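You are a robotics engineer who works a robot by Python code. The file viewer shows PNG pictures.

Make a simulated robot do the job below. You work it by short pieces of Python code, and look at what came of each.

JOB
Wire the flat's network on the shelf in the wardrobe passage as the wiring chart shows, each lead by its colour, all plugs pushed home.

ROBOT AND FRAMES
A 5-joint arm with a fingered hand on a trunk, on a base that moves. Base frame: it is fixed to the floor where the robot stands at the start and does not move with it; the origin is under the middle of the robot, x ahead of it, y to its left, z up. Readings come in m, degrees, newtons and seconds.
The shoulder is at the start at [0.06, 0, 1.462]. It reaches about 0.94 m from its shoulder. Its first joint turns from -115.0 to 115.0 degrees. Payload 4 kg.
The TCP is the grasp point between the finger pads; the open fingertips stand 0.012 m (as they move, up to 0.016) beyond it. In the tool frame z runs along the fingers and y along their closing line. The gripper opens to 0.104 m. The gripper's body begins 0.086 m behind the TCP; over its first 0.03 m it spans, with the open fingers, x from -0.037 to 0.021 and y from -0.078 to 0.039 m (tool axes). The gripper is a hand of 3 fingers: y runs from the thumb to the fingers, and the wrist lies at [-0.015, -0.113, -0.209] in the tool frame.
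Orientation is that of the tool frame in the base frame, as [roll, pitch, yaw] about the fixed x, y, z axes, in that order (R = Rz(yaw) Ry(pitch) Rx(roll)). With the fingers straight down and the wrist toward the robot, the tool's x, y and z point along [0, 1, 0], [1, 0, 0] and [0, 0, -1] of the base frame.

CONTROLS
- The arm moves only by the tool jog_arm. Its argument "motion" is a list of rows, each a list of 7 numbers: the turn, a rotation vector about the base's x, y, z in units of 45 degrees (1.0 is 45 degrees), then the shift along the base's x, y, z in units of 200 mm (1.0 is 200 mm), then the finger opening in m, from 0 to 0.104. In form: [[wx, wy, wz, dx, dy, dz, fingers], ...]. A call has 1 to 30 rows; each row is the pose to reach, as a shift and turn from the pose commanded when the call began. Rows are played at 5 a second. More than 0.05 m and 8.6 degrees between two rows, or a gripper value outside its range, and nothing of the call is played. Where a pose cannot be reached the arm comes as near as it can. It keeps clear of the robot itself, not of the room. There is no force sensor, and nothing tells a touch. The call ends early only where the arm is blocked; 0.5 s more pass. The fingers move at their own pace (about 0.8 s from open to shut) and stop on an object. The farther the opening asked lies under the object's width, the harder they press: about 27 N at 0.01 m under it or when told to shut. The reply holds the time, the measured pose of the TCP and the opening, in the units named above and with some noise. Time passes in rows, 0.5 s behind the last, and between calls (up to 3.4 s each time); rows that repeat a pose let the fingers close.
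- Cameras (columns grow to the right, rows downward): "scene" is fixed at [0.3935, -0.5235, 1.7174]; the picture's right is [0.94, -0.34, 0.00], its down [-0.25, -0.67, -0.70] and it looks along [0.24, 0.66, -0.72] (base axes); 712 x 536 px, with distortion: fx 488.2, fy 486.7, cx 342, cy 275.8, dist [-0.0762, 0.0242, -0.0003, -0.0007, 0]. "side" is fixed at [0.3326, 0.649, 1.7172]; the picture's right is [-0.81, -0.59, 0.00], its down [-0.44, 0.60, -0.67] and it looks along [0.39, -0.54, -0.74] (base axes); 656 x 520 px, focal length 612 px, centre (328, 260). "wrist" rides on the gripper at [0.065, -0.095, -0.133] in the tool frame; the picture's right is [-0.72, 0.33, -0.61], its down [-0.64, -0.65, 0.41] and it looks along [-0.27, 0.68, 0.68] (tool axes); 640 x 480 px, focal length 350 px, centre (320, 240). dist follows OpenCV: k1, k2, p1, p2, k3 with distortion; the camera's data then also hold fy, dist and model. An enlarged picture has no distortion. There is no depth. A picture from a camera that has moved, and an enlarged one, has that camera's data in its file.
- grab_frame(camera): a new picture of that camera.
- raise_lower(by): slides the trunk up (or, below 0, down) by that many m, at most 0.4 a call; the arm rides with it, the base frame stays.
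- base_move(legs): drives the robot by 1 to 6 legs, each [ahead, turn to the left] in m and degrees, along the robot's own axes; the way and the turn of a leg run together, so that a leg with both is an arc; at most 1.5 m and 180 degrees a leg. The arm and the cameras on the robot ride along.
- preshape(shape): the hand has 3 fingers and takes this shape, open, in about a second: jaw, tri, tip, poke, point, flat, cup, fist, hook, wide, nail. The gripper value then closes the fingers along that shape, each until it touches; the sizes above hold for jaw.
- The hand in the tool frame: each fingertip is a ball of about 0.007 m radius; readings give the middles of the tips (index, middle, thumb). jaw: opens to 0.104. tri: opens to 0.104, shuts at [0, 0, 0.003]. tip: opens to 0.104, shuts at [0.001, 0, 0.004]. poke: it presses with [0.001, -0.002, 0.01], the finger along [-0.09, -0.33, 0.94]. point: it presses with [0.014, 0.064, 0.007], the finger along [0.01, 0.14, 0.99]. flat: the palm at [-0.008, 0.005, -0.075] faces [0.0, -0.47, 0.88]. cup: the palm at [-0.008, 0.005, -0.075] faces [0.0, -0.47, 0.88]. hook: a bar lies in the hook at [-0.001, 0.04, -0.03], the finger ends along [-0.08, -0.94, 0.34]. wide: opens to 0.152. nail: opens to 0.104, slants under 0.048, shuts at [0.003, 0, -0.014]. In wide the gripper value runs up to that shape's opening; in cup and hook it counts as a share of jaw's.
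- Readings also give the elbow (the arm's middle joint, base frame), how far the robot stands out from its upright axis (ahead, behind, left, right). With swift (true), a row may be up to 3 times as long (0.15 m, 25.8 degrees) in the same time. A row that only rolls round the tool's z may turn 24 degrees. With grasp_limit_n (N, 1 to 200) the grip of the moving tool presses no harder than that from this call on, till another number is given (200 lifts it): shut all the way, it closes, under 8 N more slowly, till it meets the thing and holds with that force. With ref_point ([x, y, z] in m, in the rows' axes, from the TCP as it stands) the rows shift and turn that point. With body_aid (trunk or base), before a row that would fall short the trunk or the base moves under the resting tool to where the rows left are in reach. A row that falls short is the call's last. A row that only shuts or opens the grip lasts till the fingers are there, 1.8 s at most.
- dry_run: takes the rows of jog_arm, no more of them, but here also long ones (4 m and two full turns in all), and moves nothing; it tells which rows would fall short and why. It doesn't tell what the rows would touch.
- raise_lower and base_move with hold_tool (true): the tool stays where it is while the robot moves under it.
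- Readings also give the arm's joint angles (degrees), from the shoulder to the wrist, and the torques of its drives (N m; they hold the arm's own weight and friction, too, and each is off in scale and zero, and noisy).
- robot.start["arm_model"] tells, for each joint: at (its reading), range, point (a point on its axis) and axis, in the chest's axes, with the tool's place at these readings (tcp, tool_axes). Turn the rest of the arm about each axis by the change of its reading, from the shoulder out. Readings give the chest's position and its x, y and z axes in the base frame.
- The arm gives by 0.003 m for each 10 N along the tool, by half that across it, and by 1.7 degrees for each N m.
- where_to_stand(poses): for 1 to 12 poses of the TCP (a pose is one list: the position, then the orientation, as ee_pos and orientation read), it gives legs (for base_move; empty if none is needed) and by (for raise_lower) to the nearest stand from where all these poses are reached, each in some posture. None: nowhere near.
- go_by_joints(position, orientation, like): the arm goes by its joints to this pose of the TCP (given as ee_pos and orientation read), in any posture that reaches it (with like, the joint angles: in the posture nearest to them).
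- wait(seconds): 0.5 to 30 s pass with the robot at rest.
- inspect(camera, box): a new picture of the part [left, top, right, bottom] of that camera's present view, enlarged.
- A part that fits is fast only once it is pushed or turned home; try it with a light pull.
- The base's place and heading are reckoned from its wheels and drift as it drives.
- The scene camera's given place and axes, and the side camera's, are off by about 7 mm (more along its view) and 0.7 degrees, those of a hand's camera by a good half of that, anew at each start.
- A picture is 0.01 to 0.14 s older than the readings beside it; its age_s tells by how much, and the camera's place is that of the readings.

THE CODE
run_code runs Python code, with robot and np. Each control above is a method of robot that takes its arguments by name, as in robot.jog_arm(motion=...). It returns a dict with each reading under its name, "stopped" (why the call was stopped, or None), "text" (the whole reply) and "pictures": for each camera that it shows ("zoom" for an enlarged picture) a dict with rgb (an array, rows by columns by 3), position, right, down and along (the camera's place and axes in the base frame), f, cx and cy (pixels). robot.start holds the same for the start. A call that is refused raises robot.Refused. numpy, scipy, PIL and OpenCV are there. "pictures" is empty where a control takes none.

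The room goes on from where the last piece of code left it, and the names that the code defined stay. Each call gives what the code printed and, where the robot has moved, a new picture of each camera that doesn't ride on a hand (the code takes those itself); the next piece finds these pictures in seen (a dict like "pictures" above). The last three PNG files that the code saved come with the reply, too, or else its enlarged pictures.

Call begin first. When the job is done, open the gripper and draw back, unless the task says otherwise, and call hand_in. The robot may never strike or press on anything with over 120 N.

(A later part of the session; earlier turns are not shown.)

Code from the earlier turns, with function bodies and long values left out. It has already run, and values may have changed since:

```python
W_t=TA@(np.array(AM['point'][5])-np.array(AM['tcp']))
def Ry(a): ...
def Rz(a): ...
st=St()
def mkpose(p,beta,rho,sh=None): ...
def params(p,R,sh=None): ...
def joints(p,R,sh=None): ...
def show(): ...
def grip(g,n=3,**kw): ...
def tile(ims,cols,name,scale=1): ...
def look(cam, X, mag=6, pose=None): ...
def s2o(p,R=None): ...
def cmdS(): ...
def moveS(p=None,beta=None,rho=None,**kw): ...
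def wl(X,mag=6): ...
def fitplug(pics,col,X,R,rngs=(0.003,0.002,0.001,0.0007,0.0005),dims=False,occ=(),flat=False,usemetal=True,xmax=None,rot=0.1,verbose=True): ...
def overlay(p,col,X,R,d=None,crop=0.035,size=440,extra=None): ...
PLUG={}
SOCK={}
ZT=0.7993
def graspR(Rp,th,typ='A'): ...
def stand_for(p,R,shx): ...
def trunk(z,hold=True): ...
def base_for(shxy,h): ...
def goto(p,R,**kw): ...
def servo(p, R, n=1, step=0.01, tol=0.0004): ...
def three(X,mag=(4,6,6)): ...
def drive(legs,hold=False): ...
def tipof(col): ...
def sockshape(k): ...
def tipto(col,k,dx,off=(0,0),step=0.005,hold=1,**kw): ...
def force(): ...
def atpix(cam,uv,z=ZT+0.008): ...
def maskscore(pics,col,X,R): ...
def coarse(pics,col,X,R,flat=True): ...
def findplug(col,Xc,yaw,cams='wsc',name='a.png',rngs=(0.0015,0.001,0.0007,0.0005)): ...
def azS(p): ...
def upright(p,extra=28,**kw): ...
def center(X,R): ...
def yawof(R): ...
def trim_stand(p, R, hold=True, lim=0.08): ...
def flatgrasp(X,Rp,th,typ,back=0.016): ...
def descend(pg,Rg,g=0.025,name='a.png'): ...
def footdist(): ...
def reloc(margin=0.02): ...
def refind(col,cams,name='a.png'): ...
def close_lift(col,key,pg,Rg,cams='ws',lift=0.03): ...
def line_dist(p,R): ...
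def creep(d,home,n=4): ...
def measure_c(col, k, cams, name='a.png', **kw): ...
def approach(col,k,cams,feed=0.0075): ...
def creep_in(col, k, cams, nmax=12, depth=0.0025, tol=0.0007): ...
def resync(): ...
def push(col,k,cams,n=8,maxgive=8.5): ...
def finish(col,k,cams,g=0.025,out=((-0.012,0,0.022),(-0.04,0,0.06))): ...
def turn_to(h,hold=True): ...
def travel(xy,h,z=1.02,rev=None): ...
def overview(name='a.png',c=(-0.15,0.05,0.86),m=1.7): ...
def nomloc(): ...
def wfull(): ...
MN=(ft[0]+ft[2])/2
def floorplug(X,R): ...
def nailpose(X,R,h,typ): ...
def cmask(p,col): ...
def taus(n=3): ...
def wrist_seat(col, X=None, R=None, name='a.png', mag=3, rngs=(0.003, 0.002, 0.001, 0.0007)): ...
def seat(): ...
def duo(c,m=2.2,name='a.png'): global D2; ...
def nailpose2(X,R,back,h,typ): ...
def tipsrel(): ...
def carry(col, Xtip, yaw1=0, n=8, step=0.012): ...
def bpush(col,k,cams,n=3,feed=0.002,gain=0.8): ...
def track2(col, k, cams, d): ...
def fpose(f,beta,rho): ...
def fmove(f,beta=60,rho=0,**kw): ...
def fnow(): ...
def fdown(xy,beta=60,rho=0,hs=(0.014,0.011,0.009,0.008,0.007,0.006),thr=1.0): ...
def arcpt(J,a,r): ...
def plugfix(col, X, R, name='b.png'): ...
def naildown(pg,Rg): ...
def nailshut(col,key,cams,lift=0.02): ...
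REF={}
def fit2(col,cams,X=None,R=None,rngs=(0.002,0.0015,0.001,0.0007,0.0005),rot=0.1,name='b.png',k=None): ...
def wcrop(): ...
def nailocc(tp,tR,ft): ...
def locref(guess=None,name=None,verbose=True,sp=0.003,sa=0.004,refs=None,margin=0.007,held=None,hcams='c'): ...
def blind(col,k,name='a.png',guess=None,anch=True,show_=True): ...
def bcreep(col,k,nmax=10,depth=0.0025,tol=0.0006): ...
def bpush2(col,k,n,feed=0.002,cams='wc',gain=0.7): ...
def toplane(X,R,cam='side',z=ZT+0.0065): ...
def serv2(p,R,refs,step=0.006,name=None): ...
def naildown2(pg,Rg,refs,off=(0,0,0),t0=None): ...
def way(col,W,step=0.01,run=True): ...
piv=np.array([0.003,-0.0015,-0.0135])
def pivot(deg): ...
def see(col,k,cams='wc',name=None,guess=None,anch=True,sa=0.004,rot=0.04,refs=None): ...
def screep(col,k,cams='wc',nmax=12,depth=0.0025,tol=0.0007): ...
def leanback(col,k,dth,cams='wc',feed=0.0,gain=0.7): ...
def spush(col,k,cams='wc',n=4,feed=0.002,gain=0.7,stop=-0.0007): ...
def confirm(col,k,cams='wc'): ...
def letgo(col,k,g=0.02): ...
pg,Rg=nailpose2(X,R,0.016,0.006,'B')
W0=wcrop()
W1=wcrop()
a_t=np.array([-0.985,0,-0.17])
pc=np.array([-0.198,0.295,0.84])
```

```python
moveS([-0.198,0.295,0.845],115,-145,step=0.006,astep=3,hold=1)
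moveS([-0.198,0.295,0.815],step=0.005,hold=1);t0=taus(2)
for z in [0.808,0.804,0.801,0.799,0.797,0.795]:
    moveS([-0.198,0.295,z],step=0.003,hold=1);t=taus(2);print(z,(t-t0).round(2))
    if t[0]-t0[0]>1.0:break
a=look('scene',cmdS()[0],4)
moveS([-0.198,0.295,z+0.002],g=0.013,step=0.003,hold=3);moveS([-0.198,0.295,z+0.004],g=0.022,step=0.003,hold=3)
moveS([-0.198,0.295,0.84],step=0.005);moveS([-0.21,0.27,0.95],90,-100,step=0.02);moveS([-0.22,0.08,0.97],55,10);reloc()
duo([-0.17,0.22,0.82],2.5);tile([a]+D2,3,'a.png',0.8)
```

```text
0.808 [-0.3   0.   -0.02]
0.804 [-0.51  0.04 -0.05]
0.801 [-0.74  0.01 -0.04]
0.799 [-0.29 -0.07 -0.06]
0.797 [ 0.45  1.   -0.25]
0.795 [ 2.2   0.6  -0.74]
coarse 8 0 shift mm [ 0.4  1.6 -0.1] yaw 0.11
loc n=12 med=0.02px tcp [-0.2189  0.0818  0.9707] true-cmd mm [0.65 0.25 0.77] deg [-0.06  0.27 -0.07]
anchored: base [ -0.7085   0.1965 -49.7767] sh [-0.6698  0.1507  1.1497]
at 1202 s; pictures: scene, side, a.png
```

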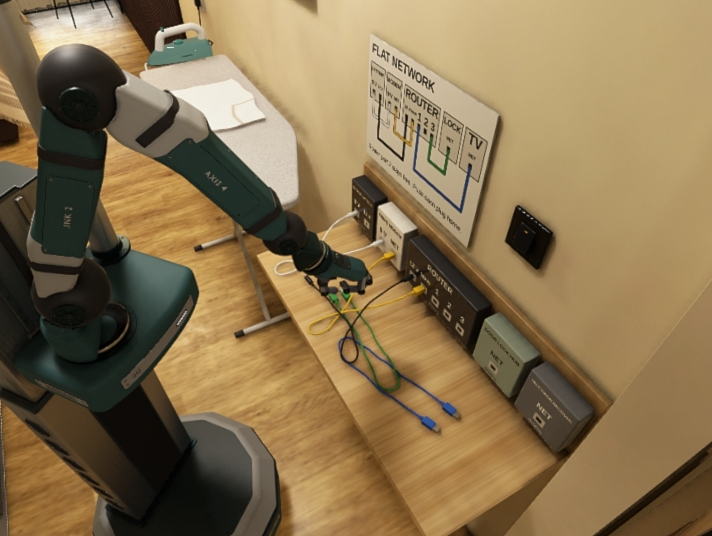

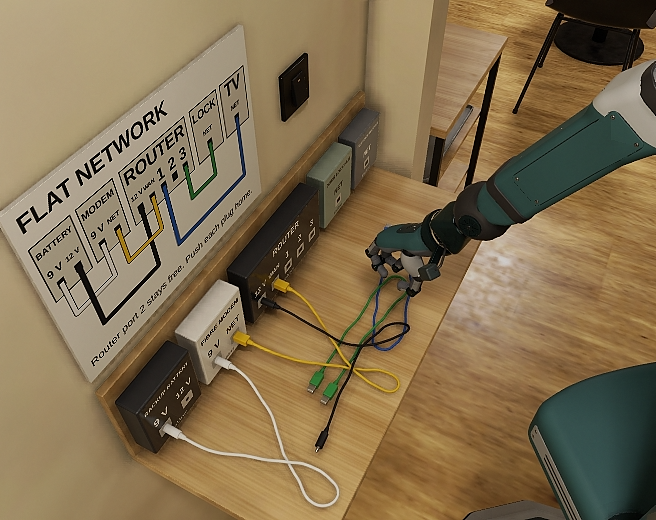

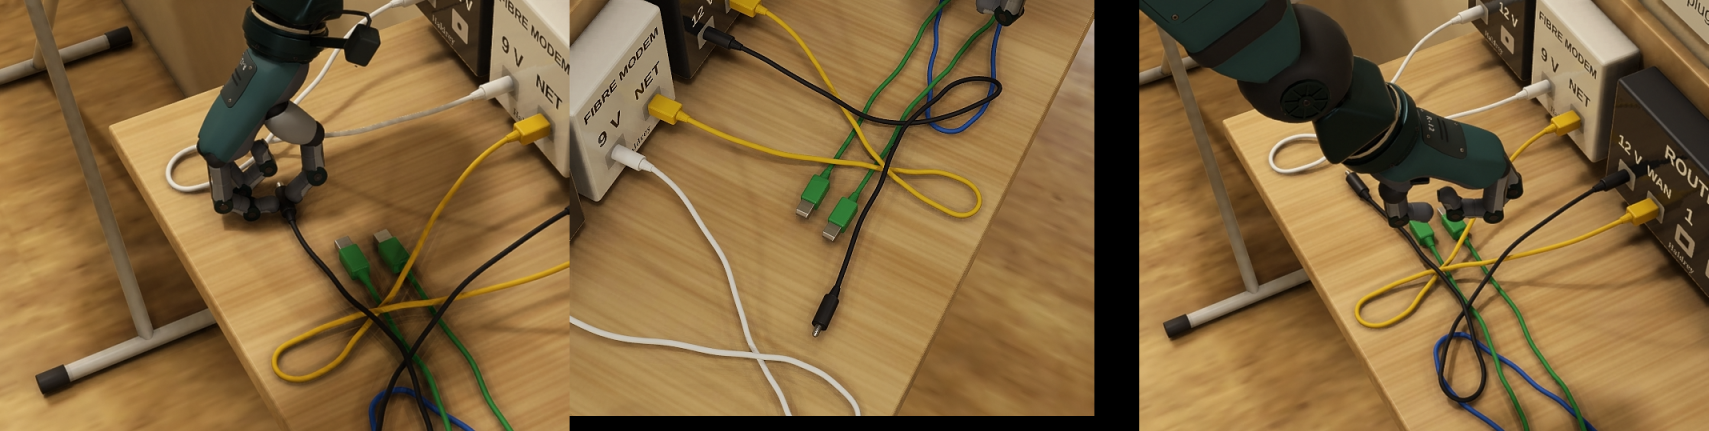

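```python
PLUG['bk1']=findplug('black',atpix('side',(322,440)),97,cams='sc',name='b.png')
X,R=PLUG['bk1'];R=Rz(yawof(R));pc=X-R[:,0]*0.018;pc[2]=ZT+0.006
for th in [35,40]:
    Rg=graspR(R,th,'A');pg=pc-Rg@MN;print(th,stand_for(pg,Rg,-0.67))
sh=stand_for(pg,Rg,-0.67)[0]
trunk(1.2,False)
travel(base_for(sh,90),90)
moveS([-0.22,0.1,0.96],50,70);reloc()
st.typ='A';pg,Rg=nailpose2(X,R,0.018,0.006,'A');overview()
```

```text
coarse score 0.35 [ 3.5 -3.9 -2.9]
black X [-0.2055  0.3068  0.8043] rpy [ 0.   0.7 94.1] n [66, 15, 11, 8] med 0.31
35 (array([-0.67  , -0.1643]), np.float64(41.39974989409222), np.float64(0.4822042057762416), array([-0.3083,  0.1546,  0.9554]))
40 (array([-0.67  , -0.2154]), np.float64(44.58732359742526), np.float64(0.5091599584938105), array([-0.3074,  0.142 ,  0.9438]))
base [ -0.7084   0.1972 -84.2388] sh [-0.7024  0.1375  1.1984]
base [ -0.6685  -0.2744 -84.8677] sh [-0.6631 -0.3341  1.1981]
base [-0.6687 -0.2748 85.415 ] sh [-0.6639 -0.215   1.1981]
coarse 13 0 shift mm [ 5.1 -9.5  1.3] yaw -0.54
loc n=21 med=0.03px tcp [-0.2149  0.0913  0.9609] true-cmd mm [ 0.01  0.83 -0.37] deg [-0.13 -0.08 -0.13]
anchored: base [-0.668  -0.2783 88.4632] sh [-0.6664 -0.2183  1.199 ]
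theta 40.7 joints [ 51.19  -9.47  70.84 -24.07  54.98   0.57]
at 1242 s; pictures: scene, side, b.png, a.png
```

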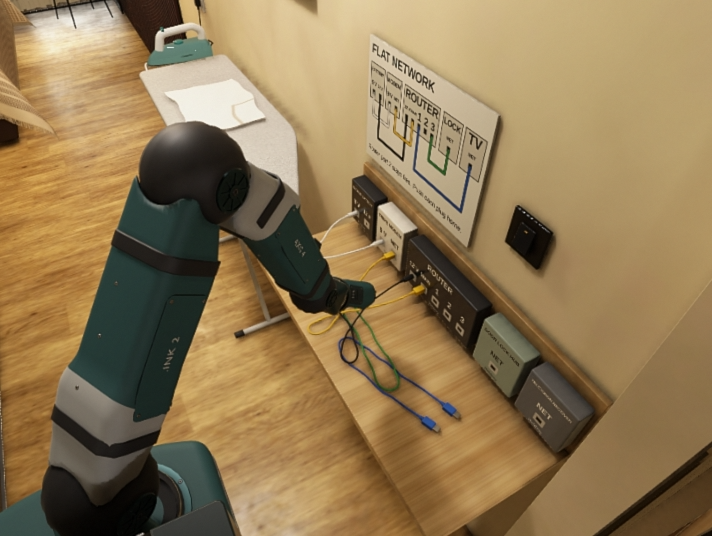

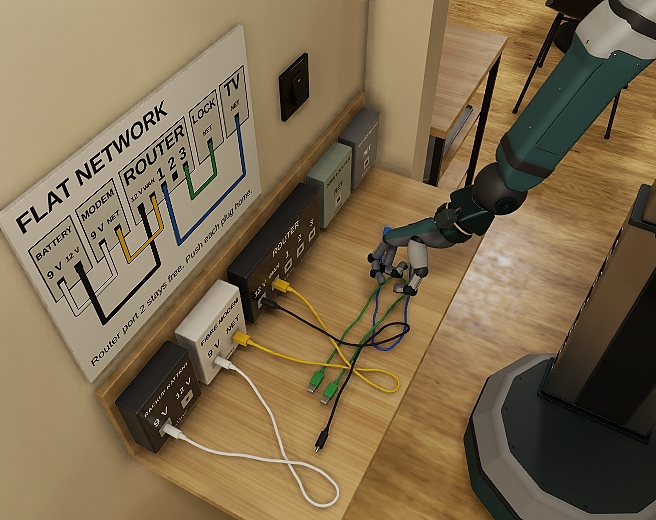

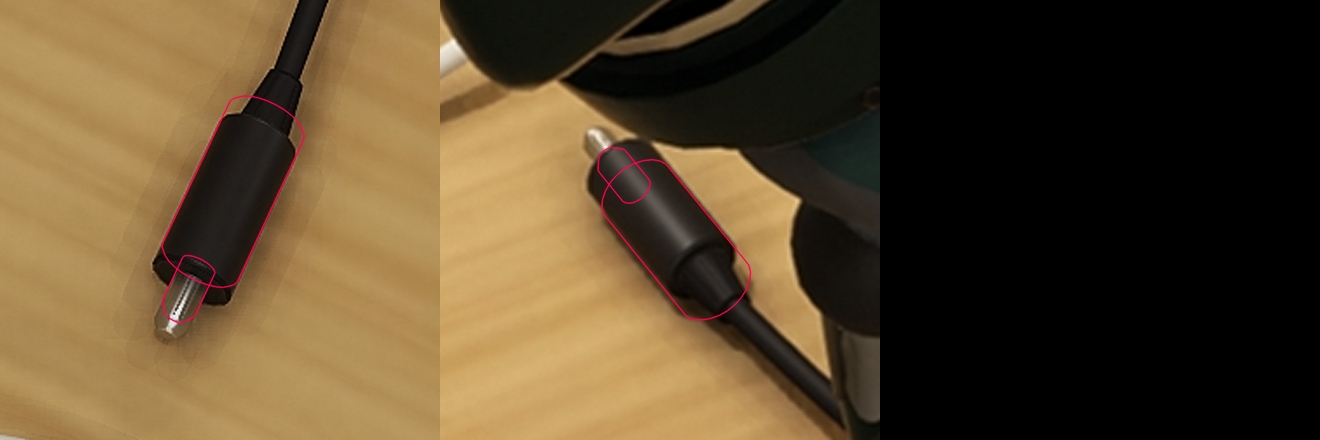

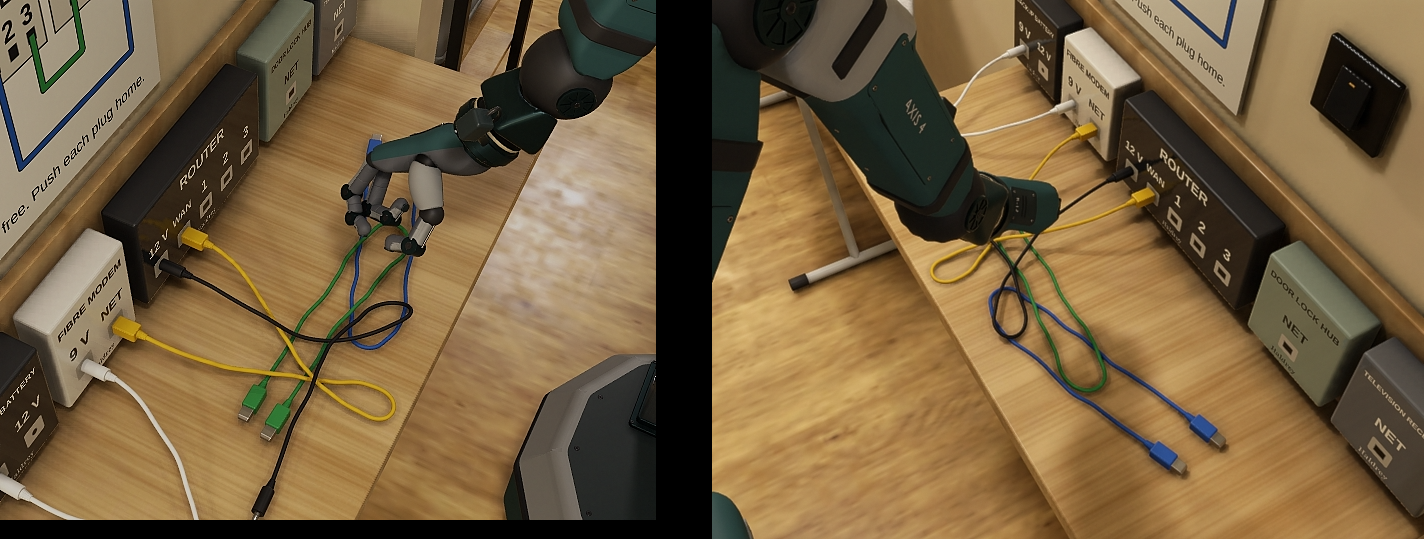

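```python
drive([[0,2.8]],False);reloc()
X,R=PLUG['bk1'];R=Rz(yawof(R));X=X+R[:,0]*0.0042;X[2]=0.8059
pics=[look('side',center(X,R)),wl(center(X,R),4)]
X,R,_=fitplug(pics,'black',X,R,rngs=(0.0015,0.001,0.0007,0.0005),flat=True);PLUG['bk1']=(X,R);tile([overlay(p,'black',X,R) for p in pics],2,'b.png')
REF['bk1']=('black',X,R);pg,Rg=nailpose2(X,R,0.018,0.006,'A');grip(0.021,3)
goto(pg+[0,0,0.09],Rg);servo(pg+[0,0,0.03],Rg,0,step=0.015);servo(pg+[0,0,0.012],Rg,0,step=0.006)
tile(three(center(X,R),mag=(2.5,4,4)),3,'a.png',0.8)
```

```text
base [-0.6683 -0.278  91.362 ] sh [-0.6697 -0.218   1.199 ]
coarse 16 0 shift mm [ 0.1 -0.8  0.7] yaw 0.1
loc n=21 med=0.03px tcp [-0.2349  0.1142  0.9612] true-cmd mm [-0.25  0.67 -0.41] deg [-0.1  -0.12 -0.1 ]
anchored: base [-0.6684 -0.2782 91.4218] sh [-0.6699 -0.2182  1.1993]
black X [-0.2062  0.3107  0.8061] rpy [ 0.   0.  94.4] n [89, 15, 119, 24] med 0.35
theta 40.2 joints [ 51.18  -9.11  69.52 -22.85  54.59   0.57]
servo err mm [ 1.37  0.06 -0.28] deg [-0.11 -0.11 -0.18]
localize failed 2
localize failed 2
at 1248 s; pictures: scene, side, b.png, a.png
```

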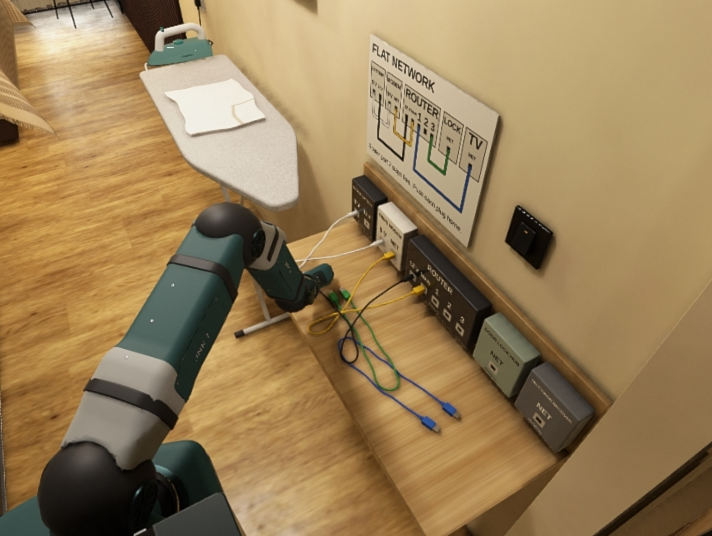

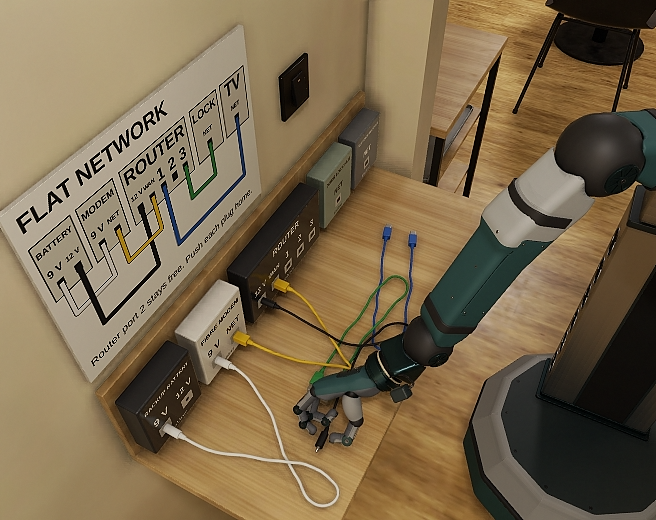

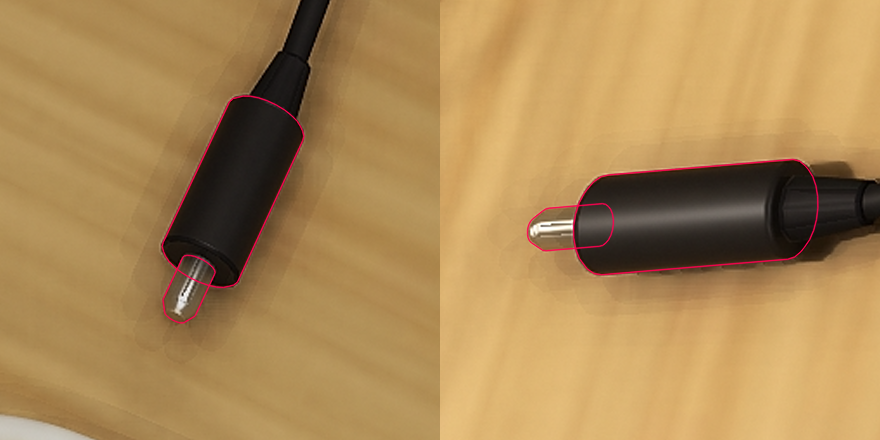

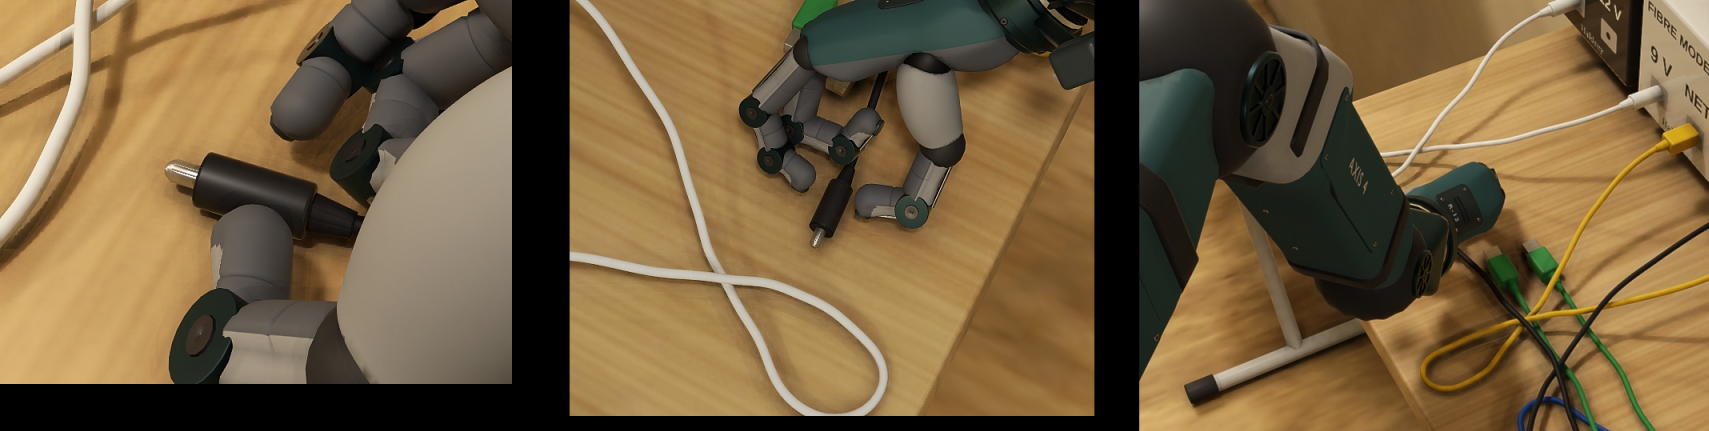

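```python
locref();st.tso=st.tp-st.Rso@st.cmd_p
naildown2(pg,Rg,None)
for lim in [5,10]:
    grip(0.0,4,grasp_limit_n=lim);print(lim,st.w,st.r['fingertips'])
del REF['bk1']
locref(guess=(st.tp,cmdS()[1]));fit2('black','ws',*PLUG['bk1'],name=None);tipsrel()
moveS(cmdS()[0]+[0,0,0.02],step=0.005,hold=1);grip(0.0,2,grasp_limit_n=13)
moveS(cmdS()[0]+[0,-0.02,0.03],step=0.006,hold=1)
locref();fit2('black','ws',name='a.png');tipsrel();W0=wcrop();st.tso=st.tp-st.Rso@st.cmd_p;st.dR=np.eye(3);print(cmdS()[0])
```

```text
locref ['bat12', 'H_bat'] [('modN', 110), ('bat9', 79), ('mod9', 72), ('bk1', 71), ('bk1', 23)] [] med 0.43 true-cmd mm [-0.08 -0.45  1.36] deg [-0.13  0.02 -0.07]
0.006 [ 0.48 -0.02 -0.01] tip heights mm [11.9 28.7 12.8] err [-1.5 -0.7  5.8]
0.003 [2.09 0.63 0.44] tip heights mm [ 9.8 25.8  9.9] err [-1.2 -0.   2.9]
0.003 [1.81 0.62 0.6 ] tip heights mm [ 8.4 27.6  9.3] err [-1.1 -0.6  3.4]
0.001 [3.1  1.62 1.1 ] tip heights mm [ 8.9 26.6  9.2] err [-1.  -0.8  3. ]
5 0.0096 [[0.0036, 0.0101, -0.0142], [-0.009, -0.0031, -0.0521], [0.0032, -0.0125, -0.0157]]
10 0.008 [[0.0036, 0.0101, -0.0142], [-0.0093, -0.0016, -0.0582], [0.0032, -0.0125, -0.0157]]
locref ['bat12', 'H_bat'] [('modN', 105), ('bat9', 78), ('mod9', 76)] [] med 0.53 true-cmd mm [-0.65 -0.52  1.51] deg [-0.11  0.01 -0.04]
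black X [-0.2093  0.3111  0.811 ] rpy [ -0.5 -11.1  99. ] n [68, 30, 56, 17] med 0.58
  hX [19.04 -2.37 -3.8 ] a [ 0.871 -0.078  0.485] tip in tool [26.71 -3.05  0.47]
  tips in plug frame [[-19.5, -11.0, 1.6], [-18.8, 11.6, 2.7]] theta 29.0
locref ['bat12', 't_bat9', 't_bat12', 't_mod9', 't_modN', 'H_bat'] [('modN', 108), ('bat9', 75), ('mod9', 76), ('r12', 96)] [] med 0.34 true-cmd mm [-2.53 -0.06  0.91] deg [-0.08  0.08 -0.01]
black X [-0.2117  0.2917  0.8607] rpy [ -0.7 -12.6  99.2] n [71, 31, 48, 14] med 0.72
  hX [19.36 -3.18 -3.96] a [ 0.881 -0.101  0.462] tip in tool [27.11 -4.07  0.1 ]
  tips in plug frame [[-19.4, -10.8, 1.3], [-18.4, 12.2, 0.9]] theta 27.5
[-0.2079  0.2797  0.8452]
at 1264 s; pictures: scene, side, a.png
```

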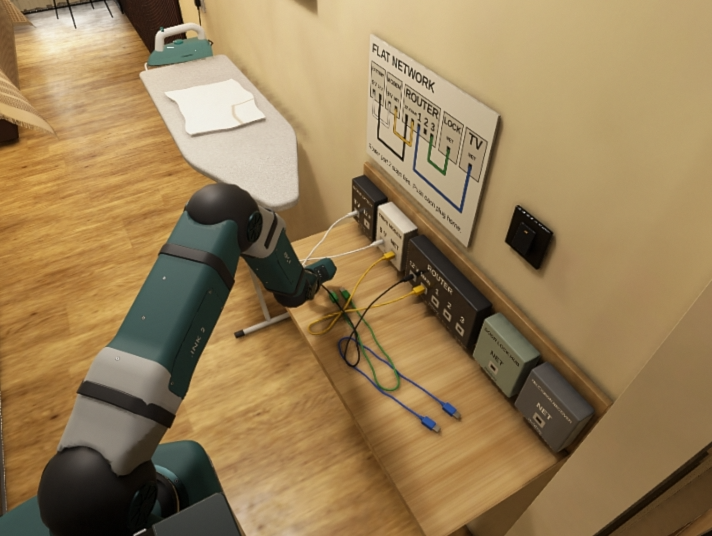

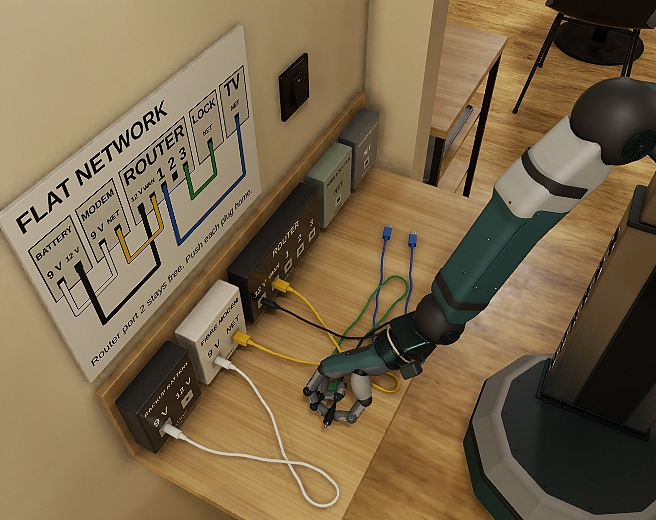

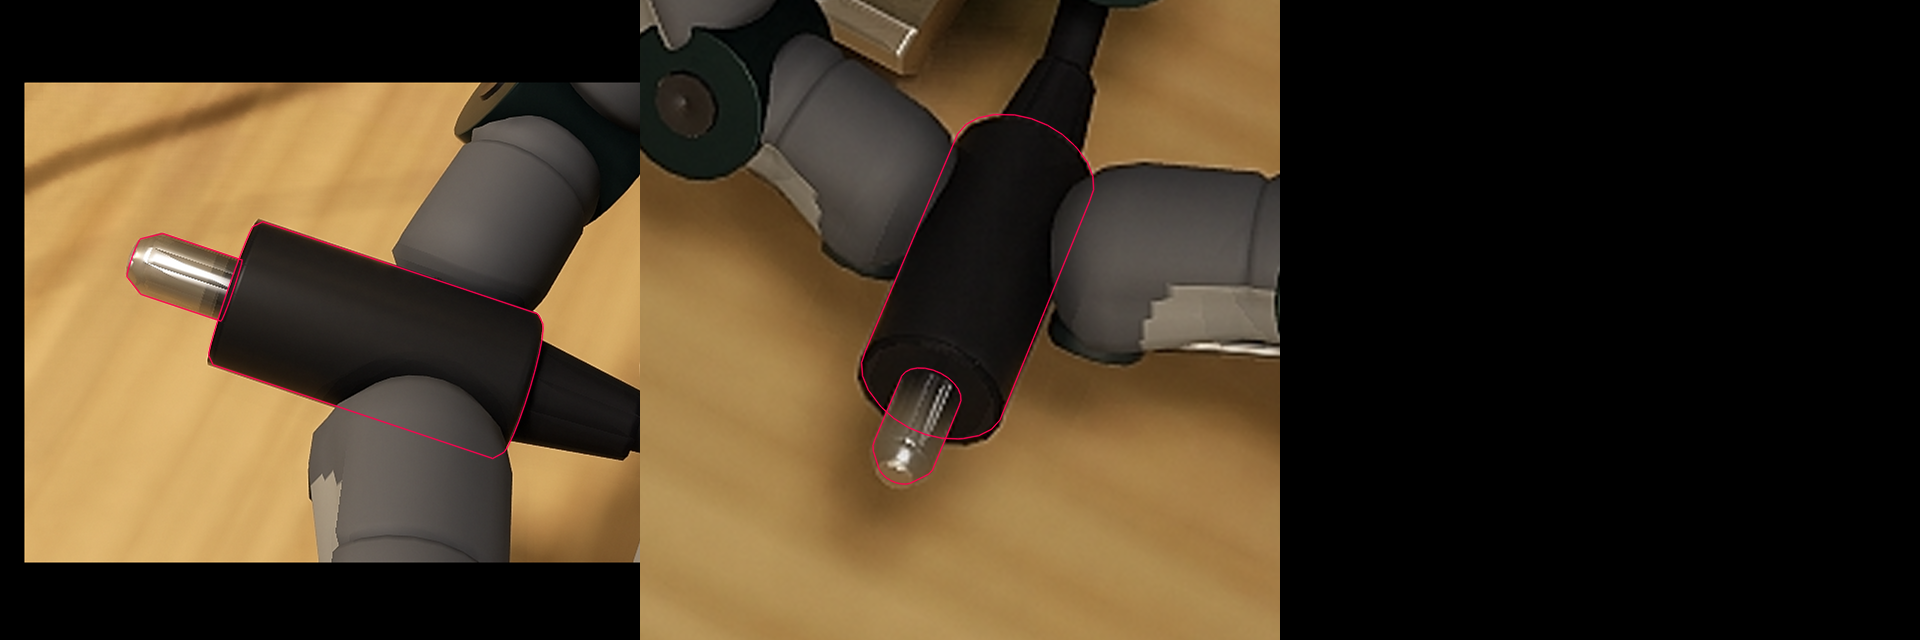

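```python
home=np.array([-0.17,0.24,0.862])
def creep2(d,home,n,chk=None):
    for i in range(n):
        _,b,r,_=params(st.cmd_p,st.cmd_R);j=joints(s2o(home),mkpose(s2o(home),b,r));assert j is not None and j[5]>0.345,j
        moveS(home,step=0.015);drive([[d/n,0]],False)
        ft=st.r['fingertips'];assert ft[0][1]-ft[2][1]>0.018,'lost the plug'
creep2(0.36,home,4);W1=wcrop()
creep2(0.30,home,3);moveS([-0.15,0.31,0.87],step=0.015,hold=1);resync();reloc();W2=wcrop();tile([W0,W1,W2],3,'b.png',0.7)
fit2('black','ws',name=None,rngs=(0.003,0.002,0.0015,0.001,0.0007,0.0005));tipsrel();overview(c=(-0.15,0.22,0.86),m=2)
```

```text
base [-0.6715 -0.1937 91.4339] sh [-0.673  -0.1338  1.2011]
base [-0.6725 -0.1022 91.4164] sh [-0.674  -0.0422  1.2012]
base [-0.6757 -0.0154 91.2661] sh [-0.677   0.0446  1.2015]
base [-0.6773  0.0729 91.3203] sh [-0.6787  0.1329  1.2017]
base [-0.6797  0.1745 91.3046] sh [-0.6811  0.2344  1.2022]
base [-0.6825  0.2722 91.2579] sh [-0.6838  0.3322  1.2014]
base [-0.6848  0.3736 91.3258] sh [-0.6862  0.4335  1.2014]
coarse 12 0 shift mm [-2.9  1.8 -3.6] yaw 0.24
loc n=18 med=0.04px tcp [-0.1529  0.3118  0.8664] true-cmd mm [ 0.02 -0.02 -0.01] deg [0.01 0.01 0.  ]
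anchored: base [-0.6842  0.379  91.5706] sh [-0.6859  0.439   1.1983]
black X [-0.1439  0.3215  0.8819] rpy [ -1.  -13.9  38.6] n [70, 31, 67, 27] med 0.49
  hX [19.72 -3.39 -3.67] a [ 0.893 -0.109  0.437] tip in tool [27.58 -4.34  0.18]
  tips in plug frame [[-19.4, -11.5, 1.8], [-19.5, 11.8, 2.8]] theta 25.9
at 1288 s; pictures: scene, side, b.png, a.png
```

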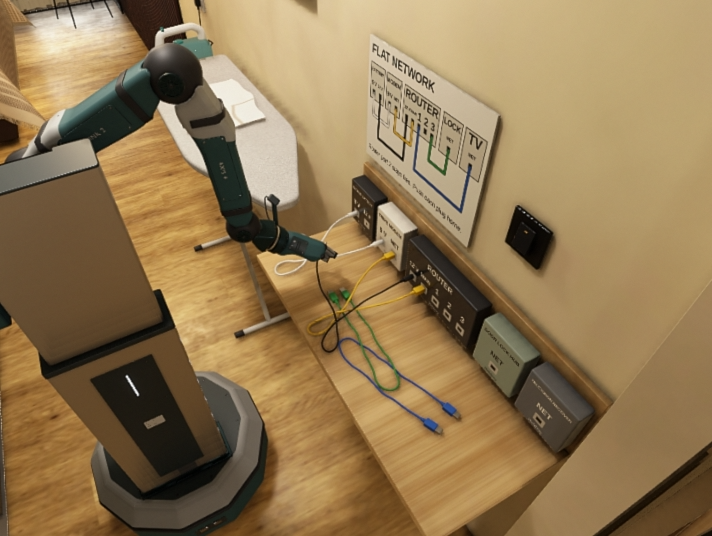

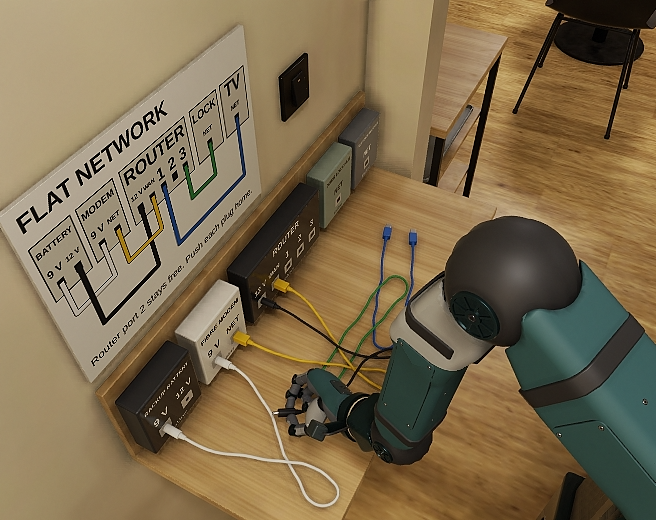

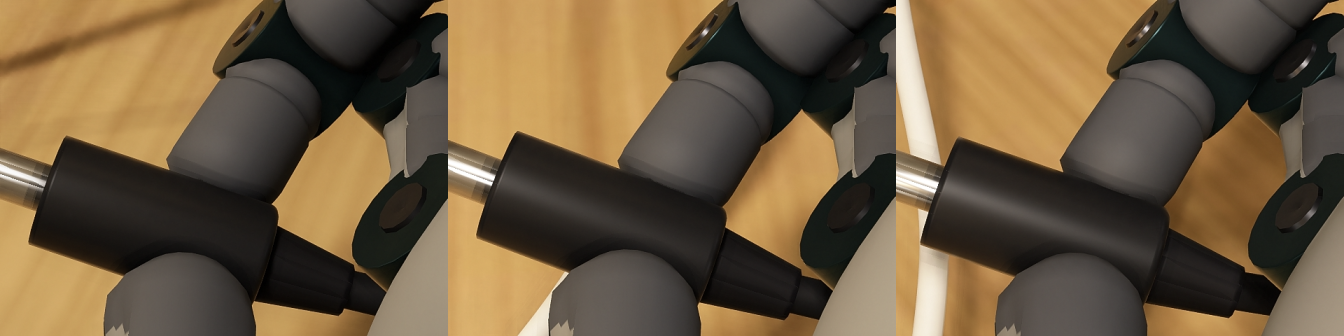

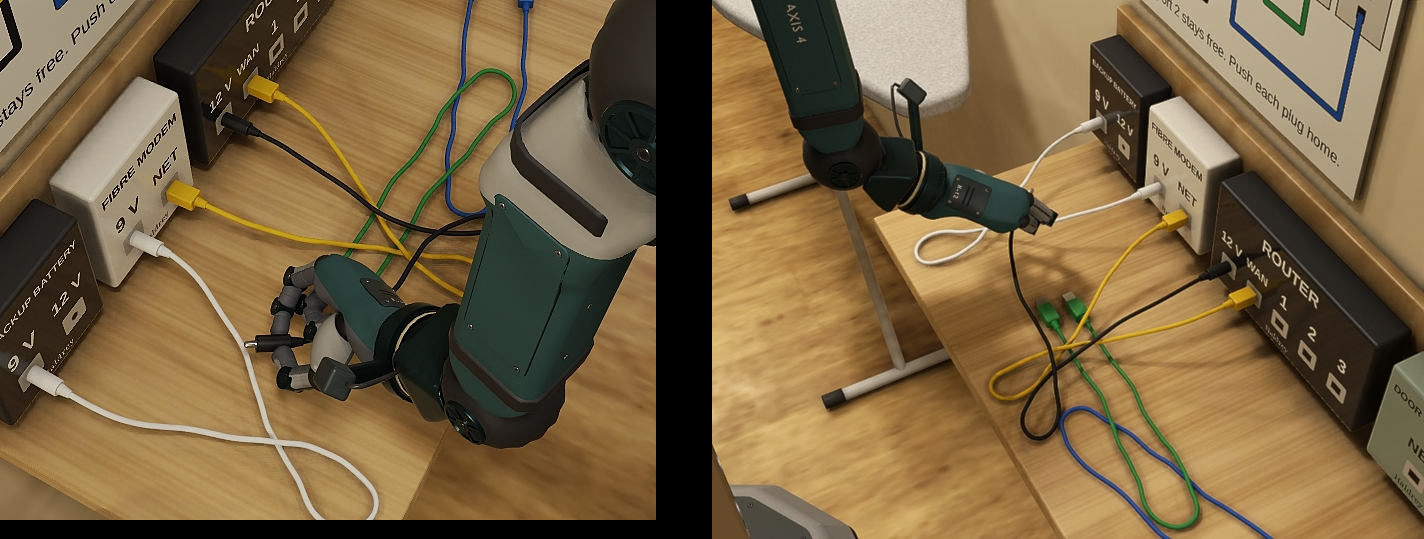

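```python
st.dR=np.eye(3)
way('black',[((-0.10,0.345,0.89),22),((-0.06,0.358,0.885),6),((-0.035,0.3596,0.872),0)],step=0.008)
see('black','bat12','ws',name='a.png');duo(SOCK['bat12']+[-0.05,0,0.02],3.2,'b.png')
```

```text
[-0.125  0.34   0.879] [69.5 73.7] [29.8 -0.  22. ] [ -7.96 -34.64  90.36  13.83  73.7    0.49]
[-0.086  0.361  0.874] [72.8 94. ] [37.1  0.   6. ] [ -4.71 -30.52  81.63  21.7   94.01   0.53]
[-0.06   0.366  0.862] [ 73.3 101.4] [39.3  0.   0. ] [ -3.63 -26.28  75.14  24.45 101.41   0.55]
tip [-35.4    1.72   4.83] rpy [39.8  3.1  3.6] theta 30.5 pinch [-19.6  -0.1   2.8] give [0.2 0.7 0.9] tau [ -0.21 -16.1   -4.07  -0.31]
at 1295 s; pictures: scene, side, a.png, b.png
```

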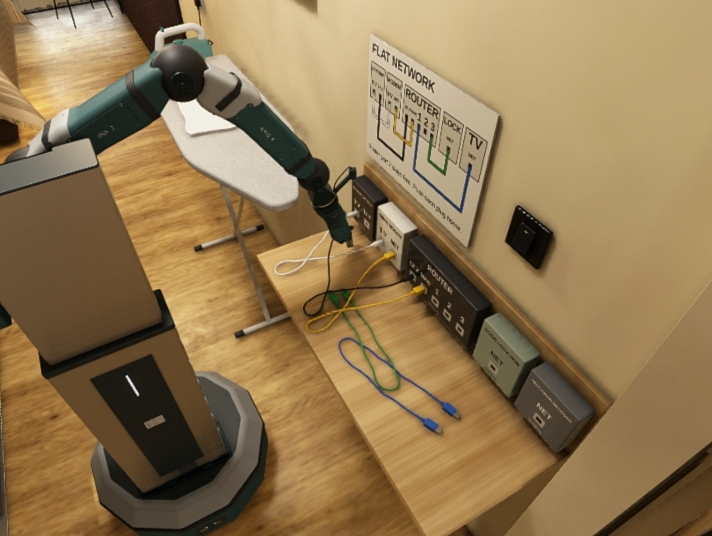

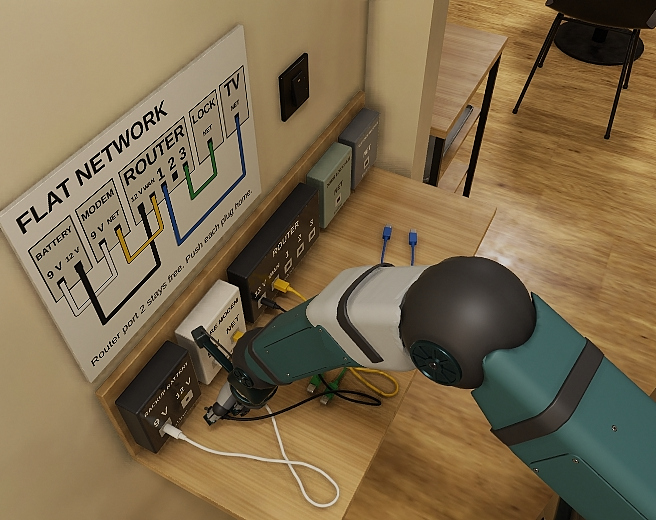

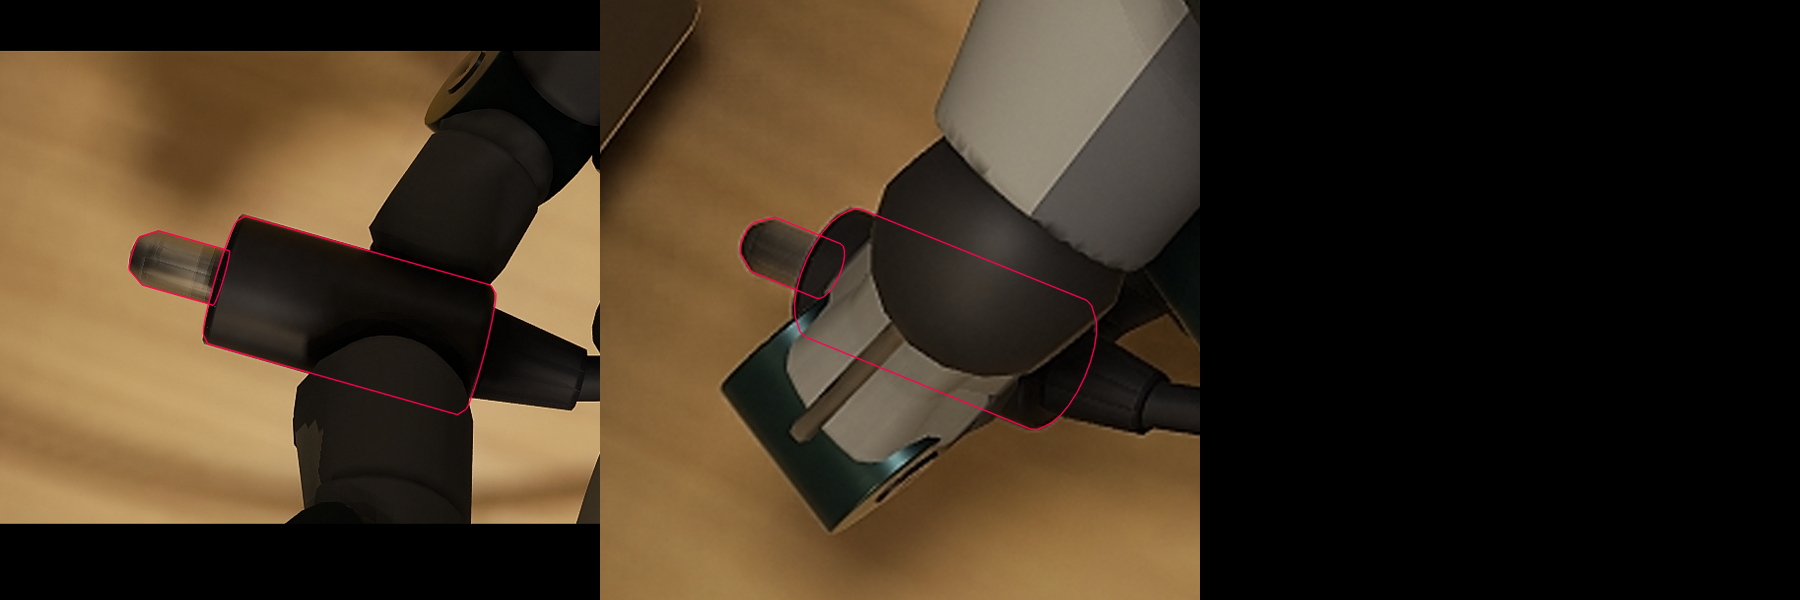

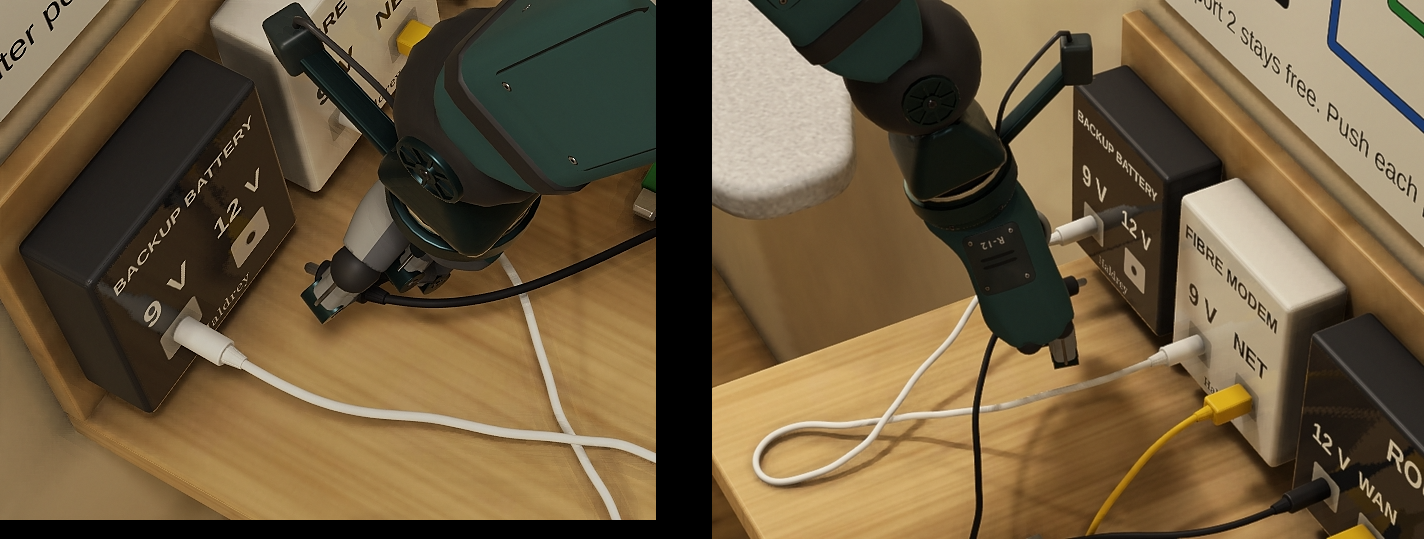

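```python
tipto('black','bat12',-0.018);see('black','bat12','ws')
tipto('black','bat12',-0.007);see('black','bat12','ws')
c=st.pX;tile([overlay(p,'black',st.pX,st.pR,extra=sockshape('bat12'),crop=0.03,size=560) for p in st.pics+[look('scene',c)]],3,'a.png')
```

```text
plan beta,rho [ 70.4 105.7] plug rpy [40.5  0.  -0. ] D 0.561
tip [-18.35   0.01  -0.96] rpy [40.5  1.5  1.9] theta 32.8 pinch [-19.6  -0.    3.1] give [ 0.3  1.  -0. ] tau [ -0.18 -16.89  -3.98  -0.47]
plan beta,rho [ 69. 108.] plug rpy [41.  0. -0.] D 0.567
tip [-6.86  2.56 -0.64] rpy [41.1  2.4  1.4] theta 35.5 pinch [-19.7  -0.1   3.3] give [-0.2 -1.6 -0.7] tau [ -0.1  -16.19  -4.5   -0.32]
at 1298 s; pictures: scene, side, a.png
```

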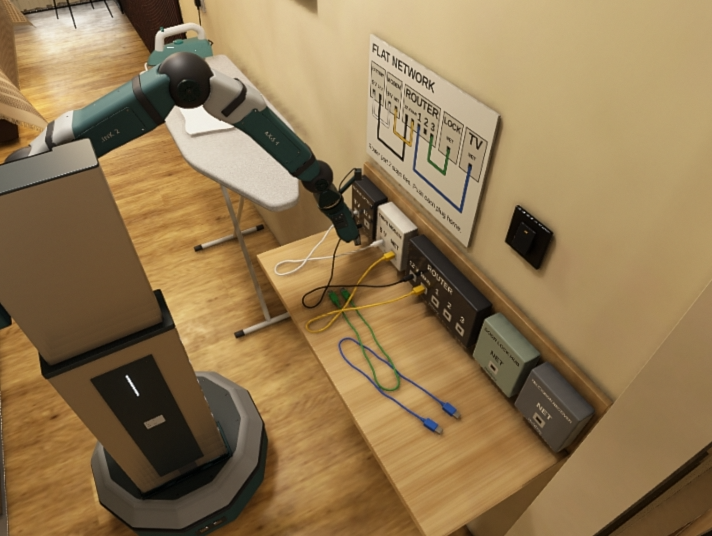

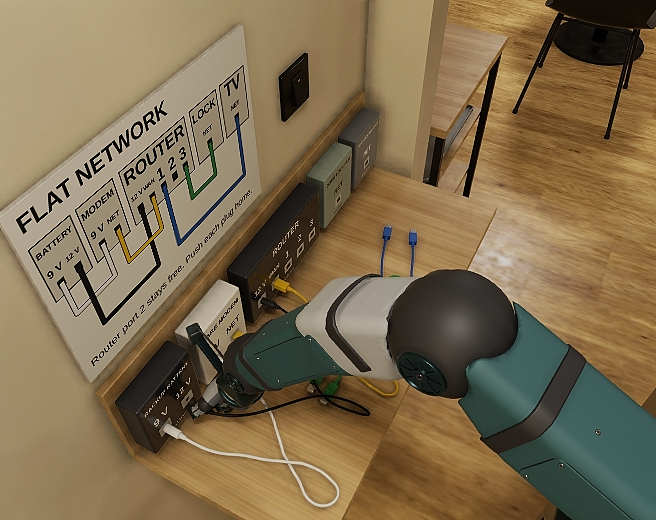

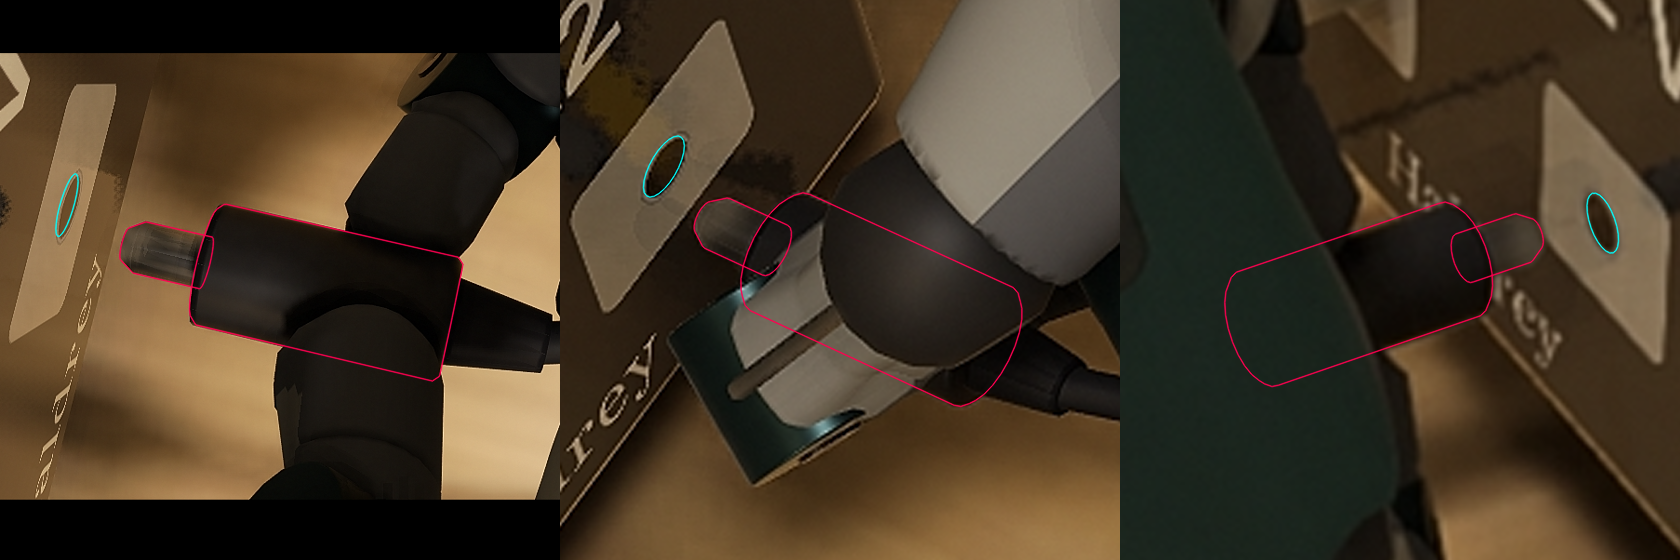

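```python
tipto('black','bat12',-0.005);see('black','bat12','ws','a.png')
```

```text
plan beta,rho [ 66.7 109.4] plug rpy [41.3  0.  -0. ] D 0.561
tip [-5.43  0.07 -0.86] rpy [41.3  0.5  0.3] theta 36.1 pinch [-19.7  -0.2   3.6] give [0.4 0.3 0.4] tau [ -0.23 -17.04  -4.24  -0.46]
at 1298 s; pictures: scene, side, a.png
```

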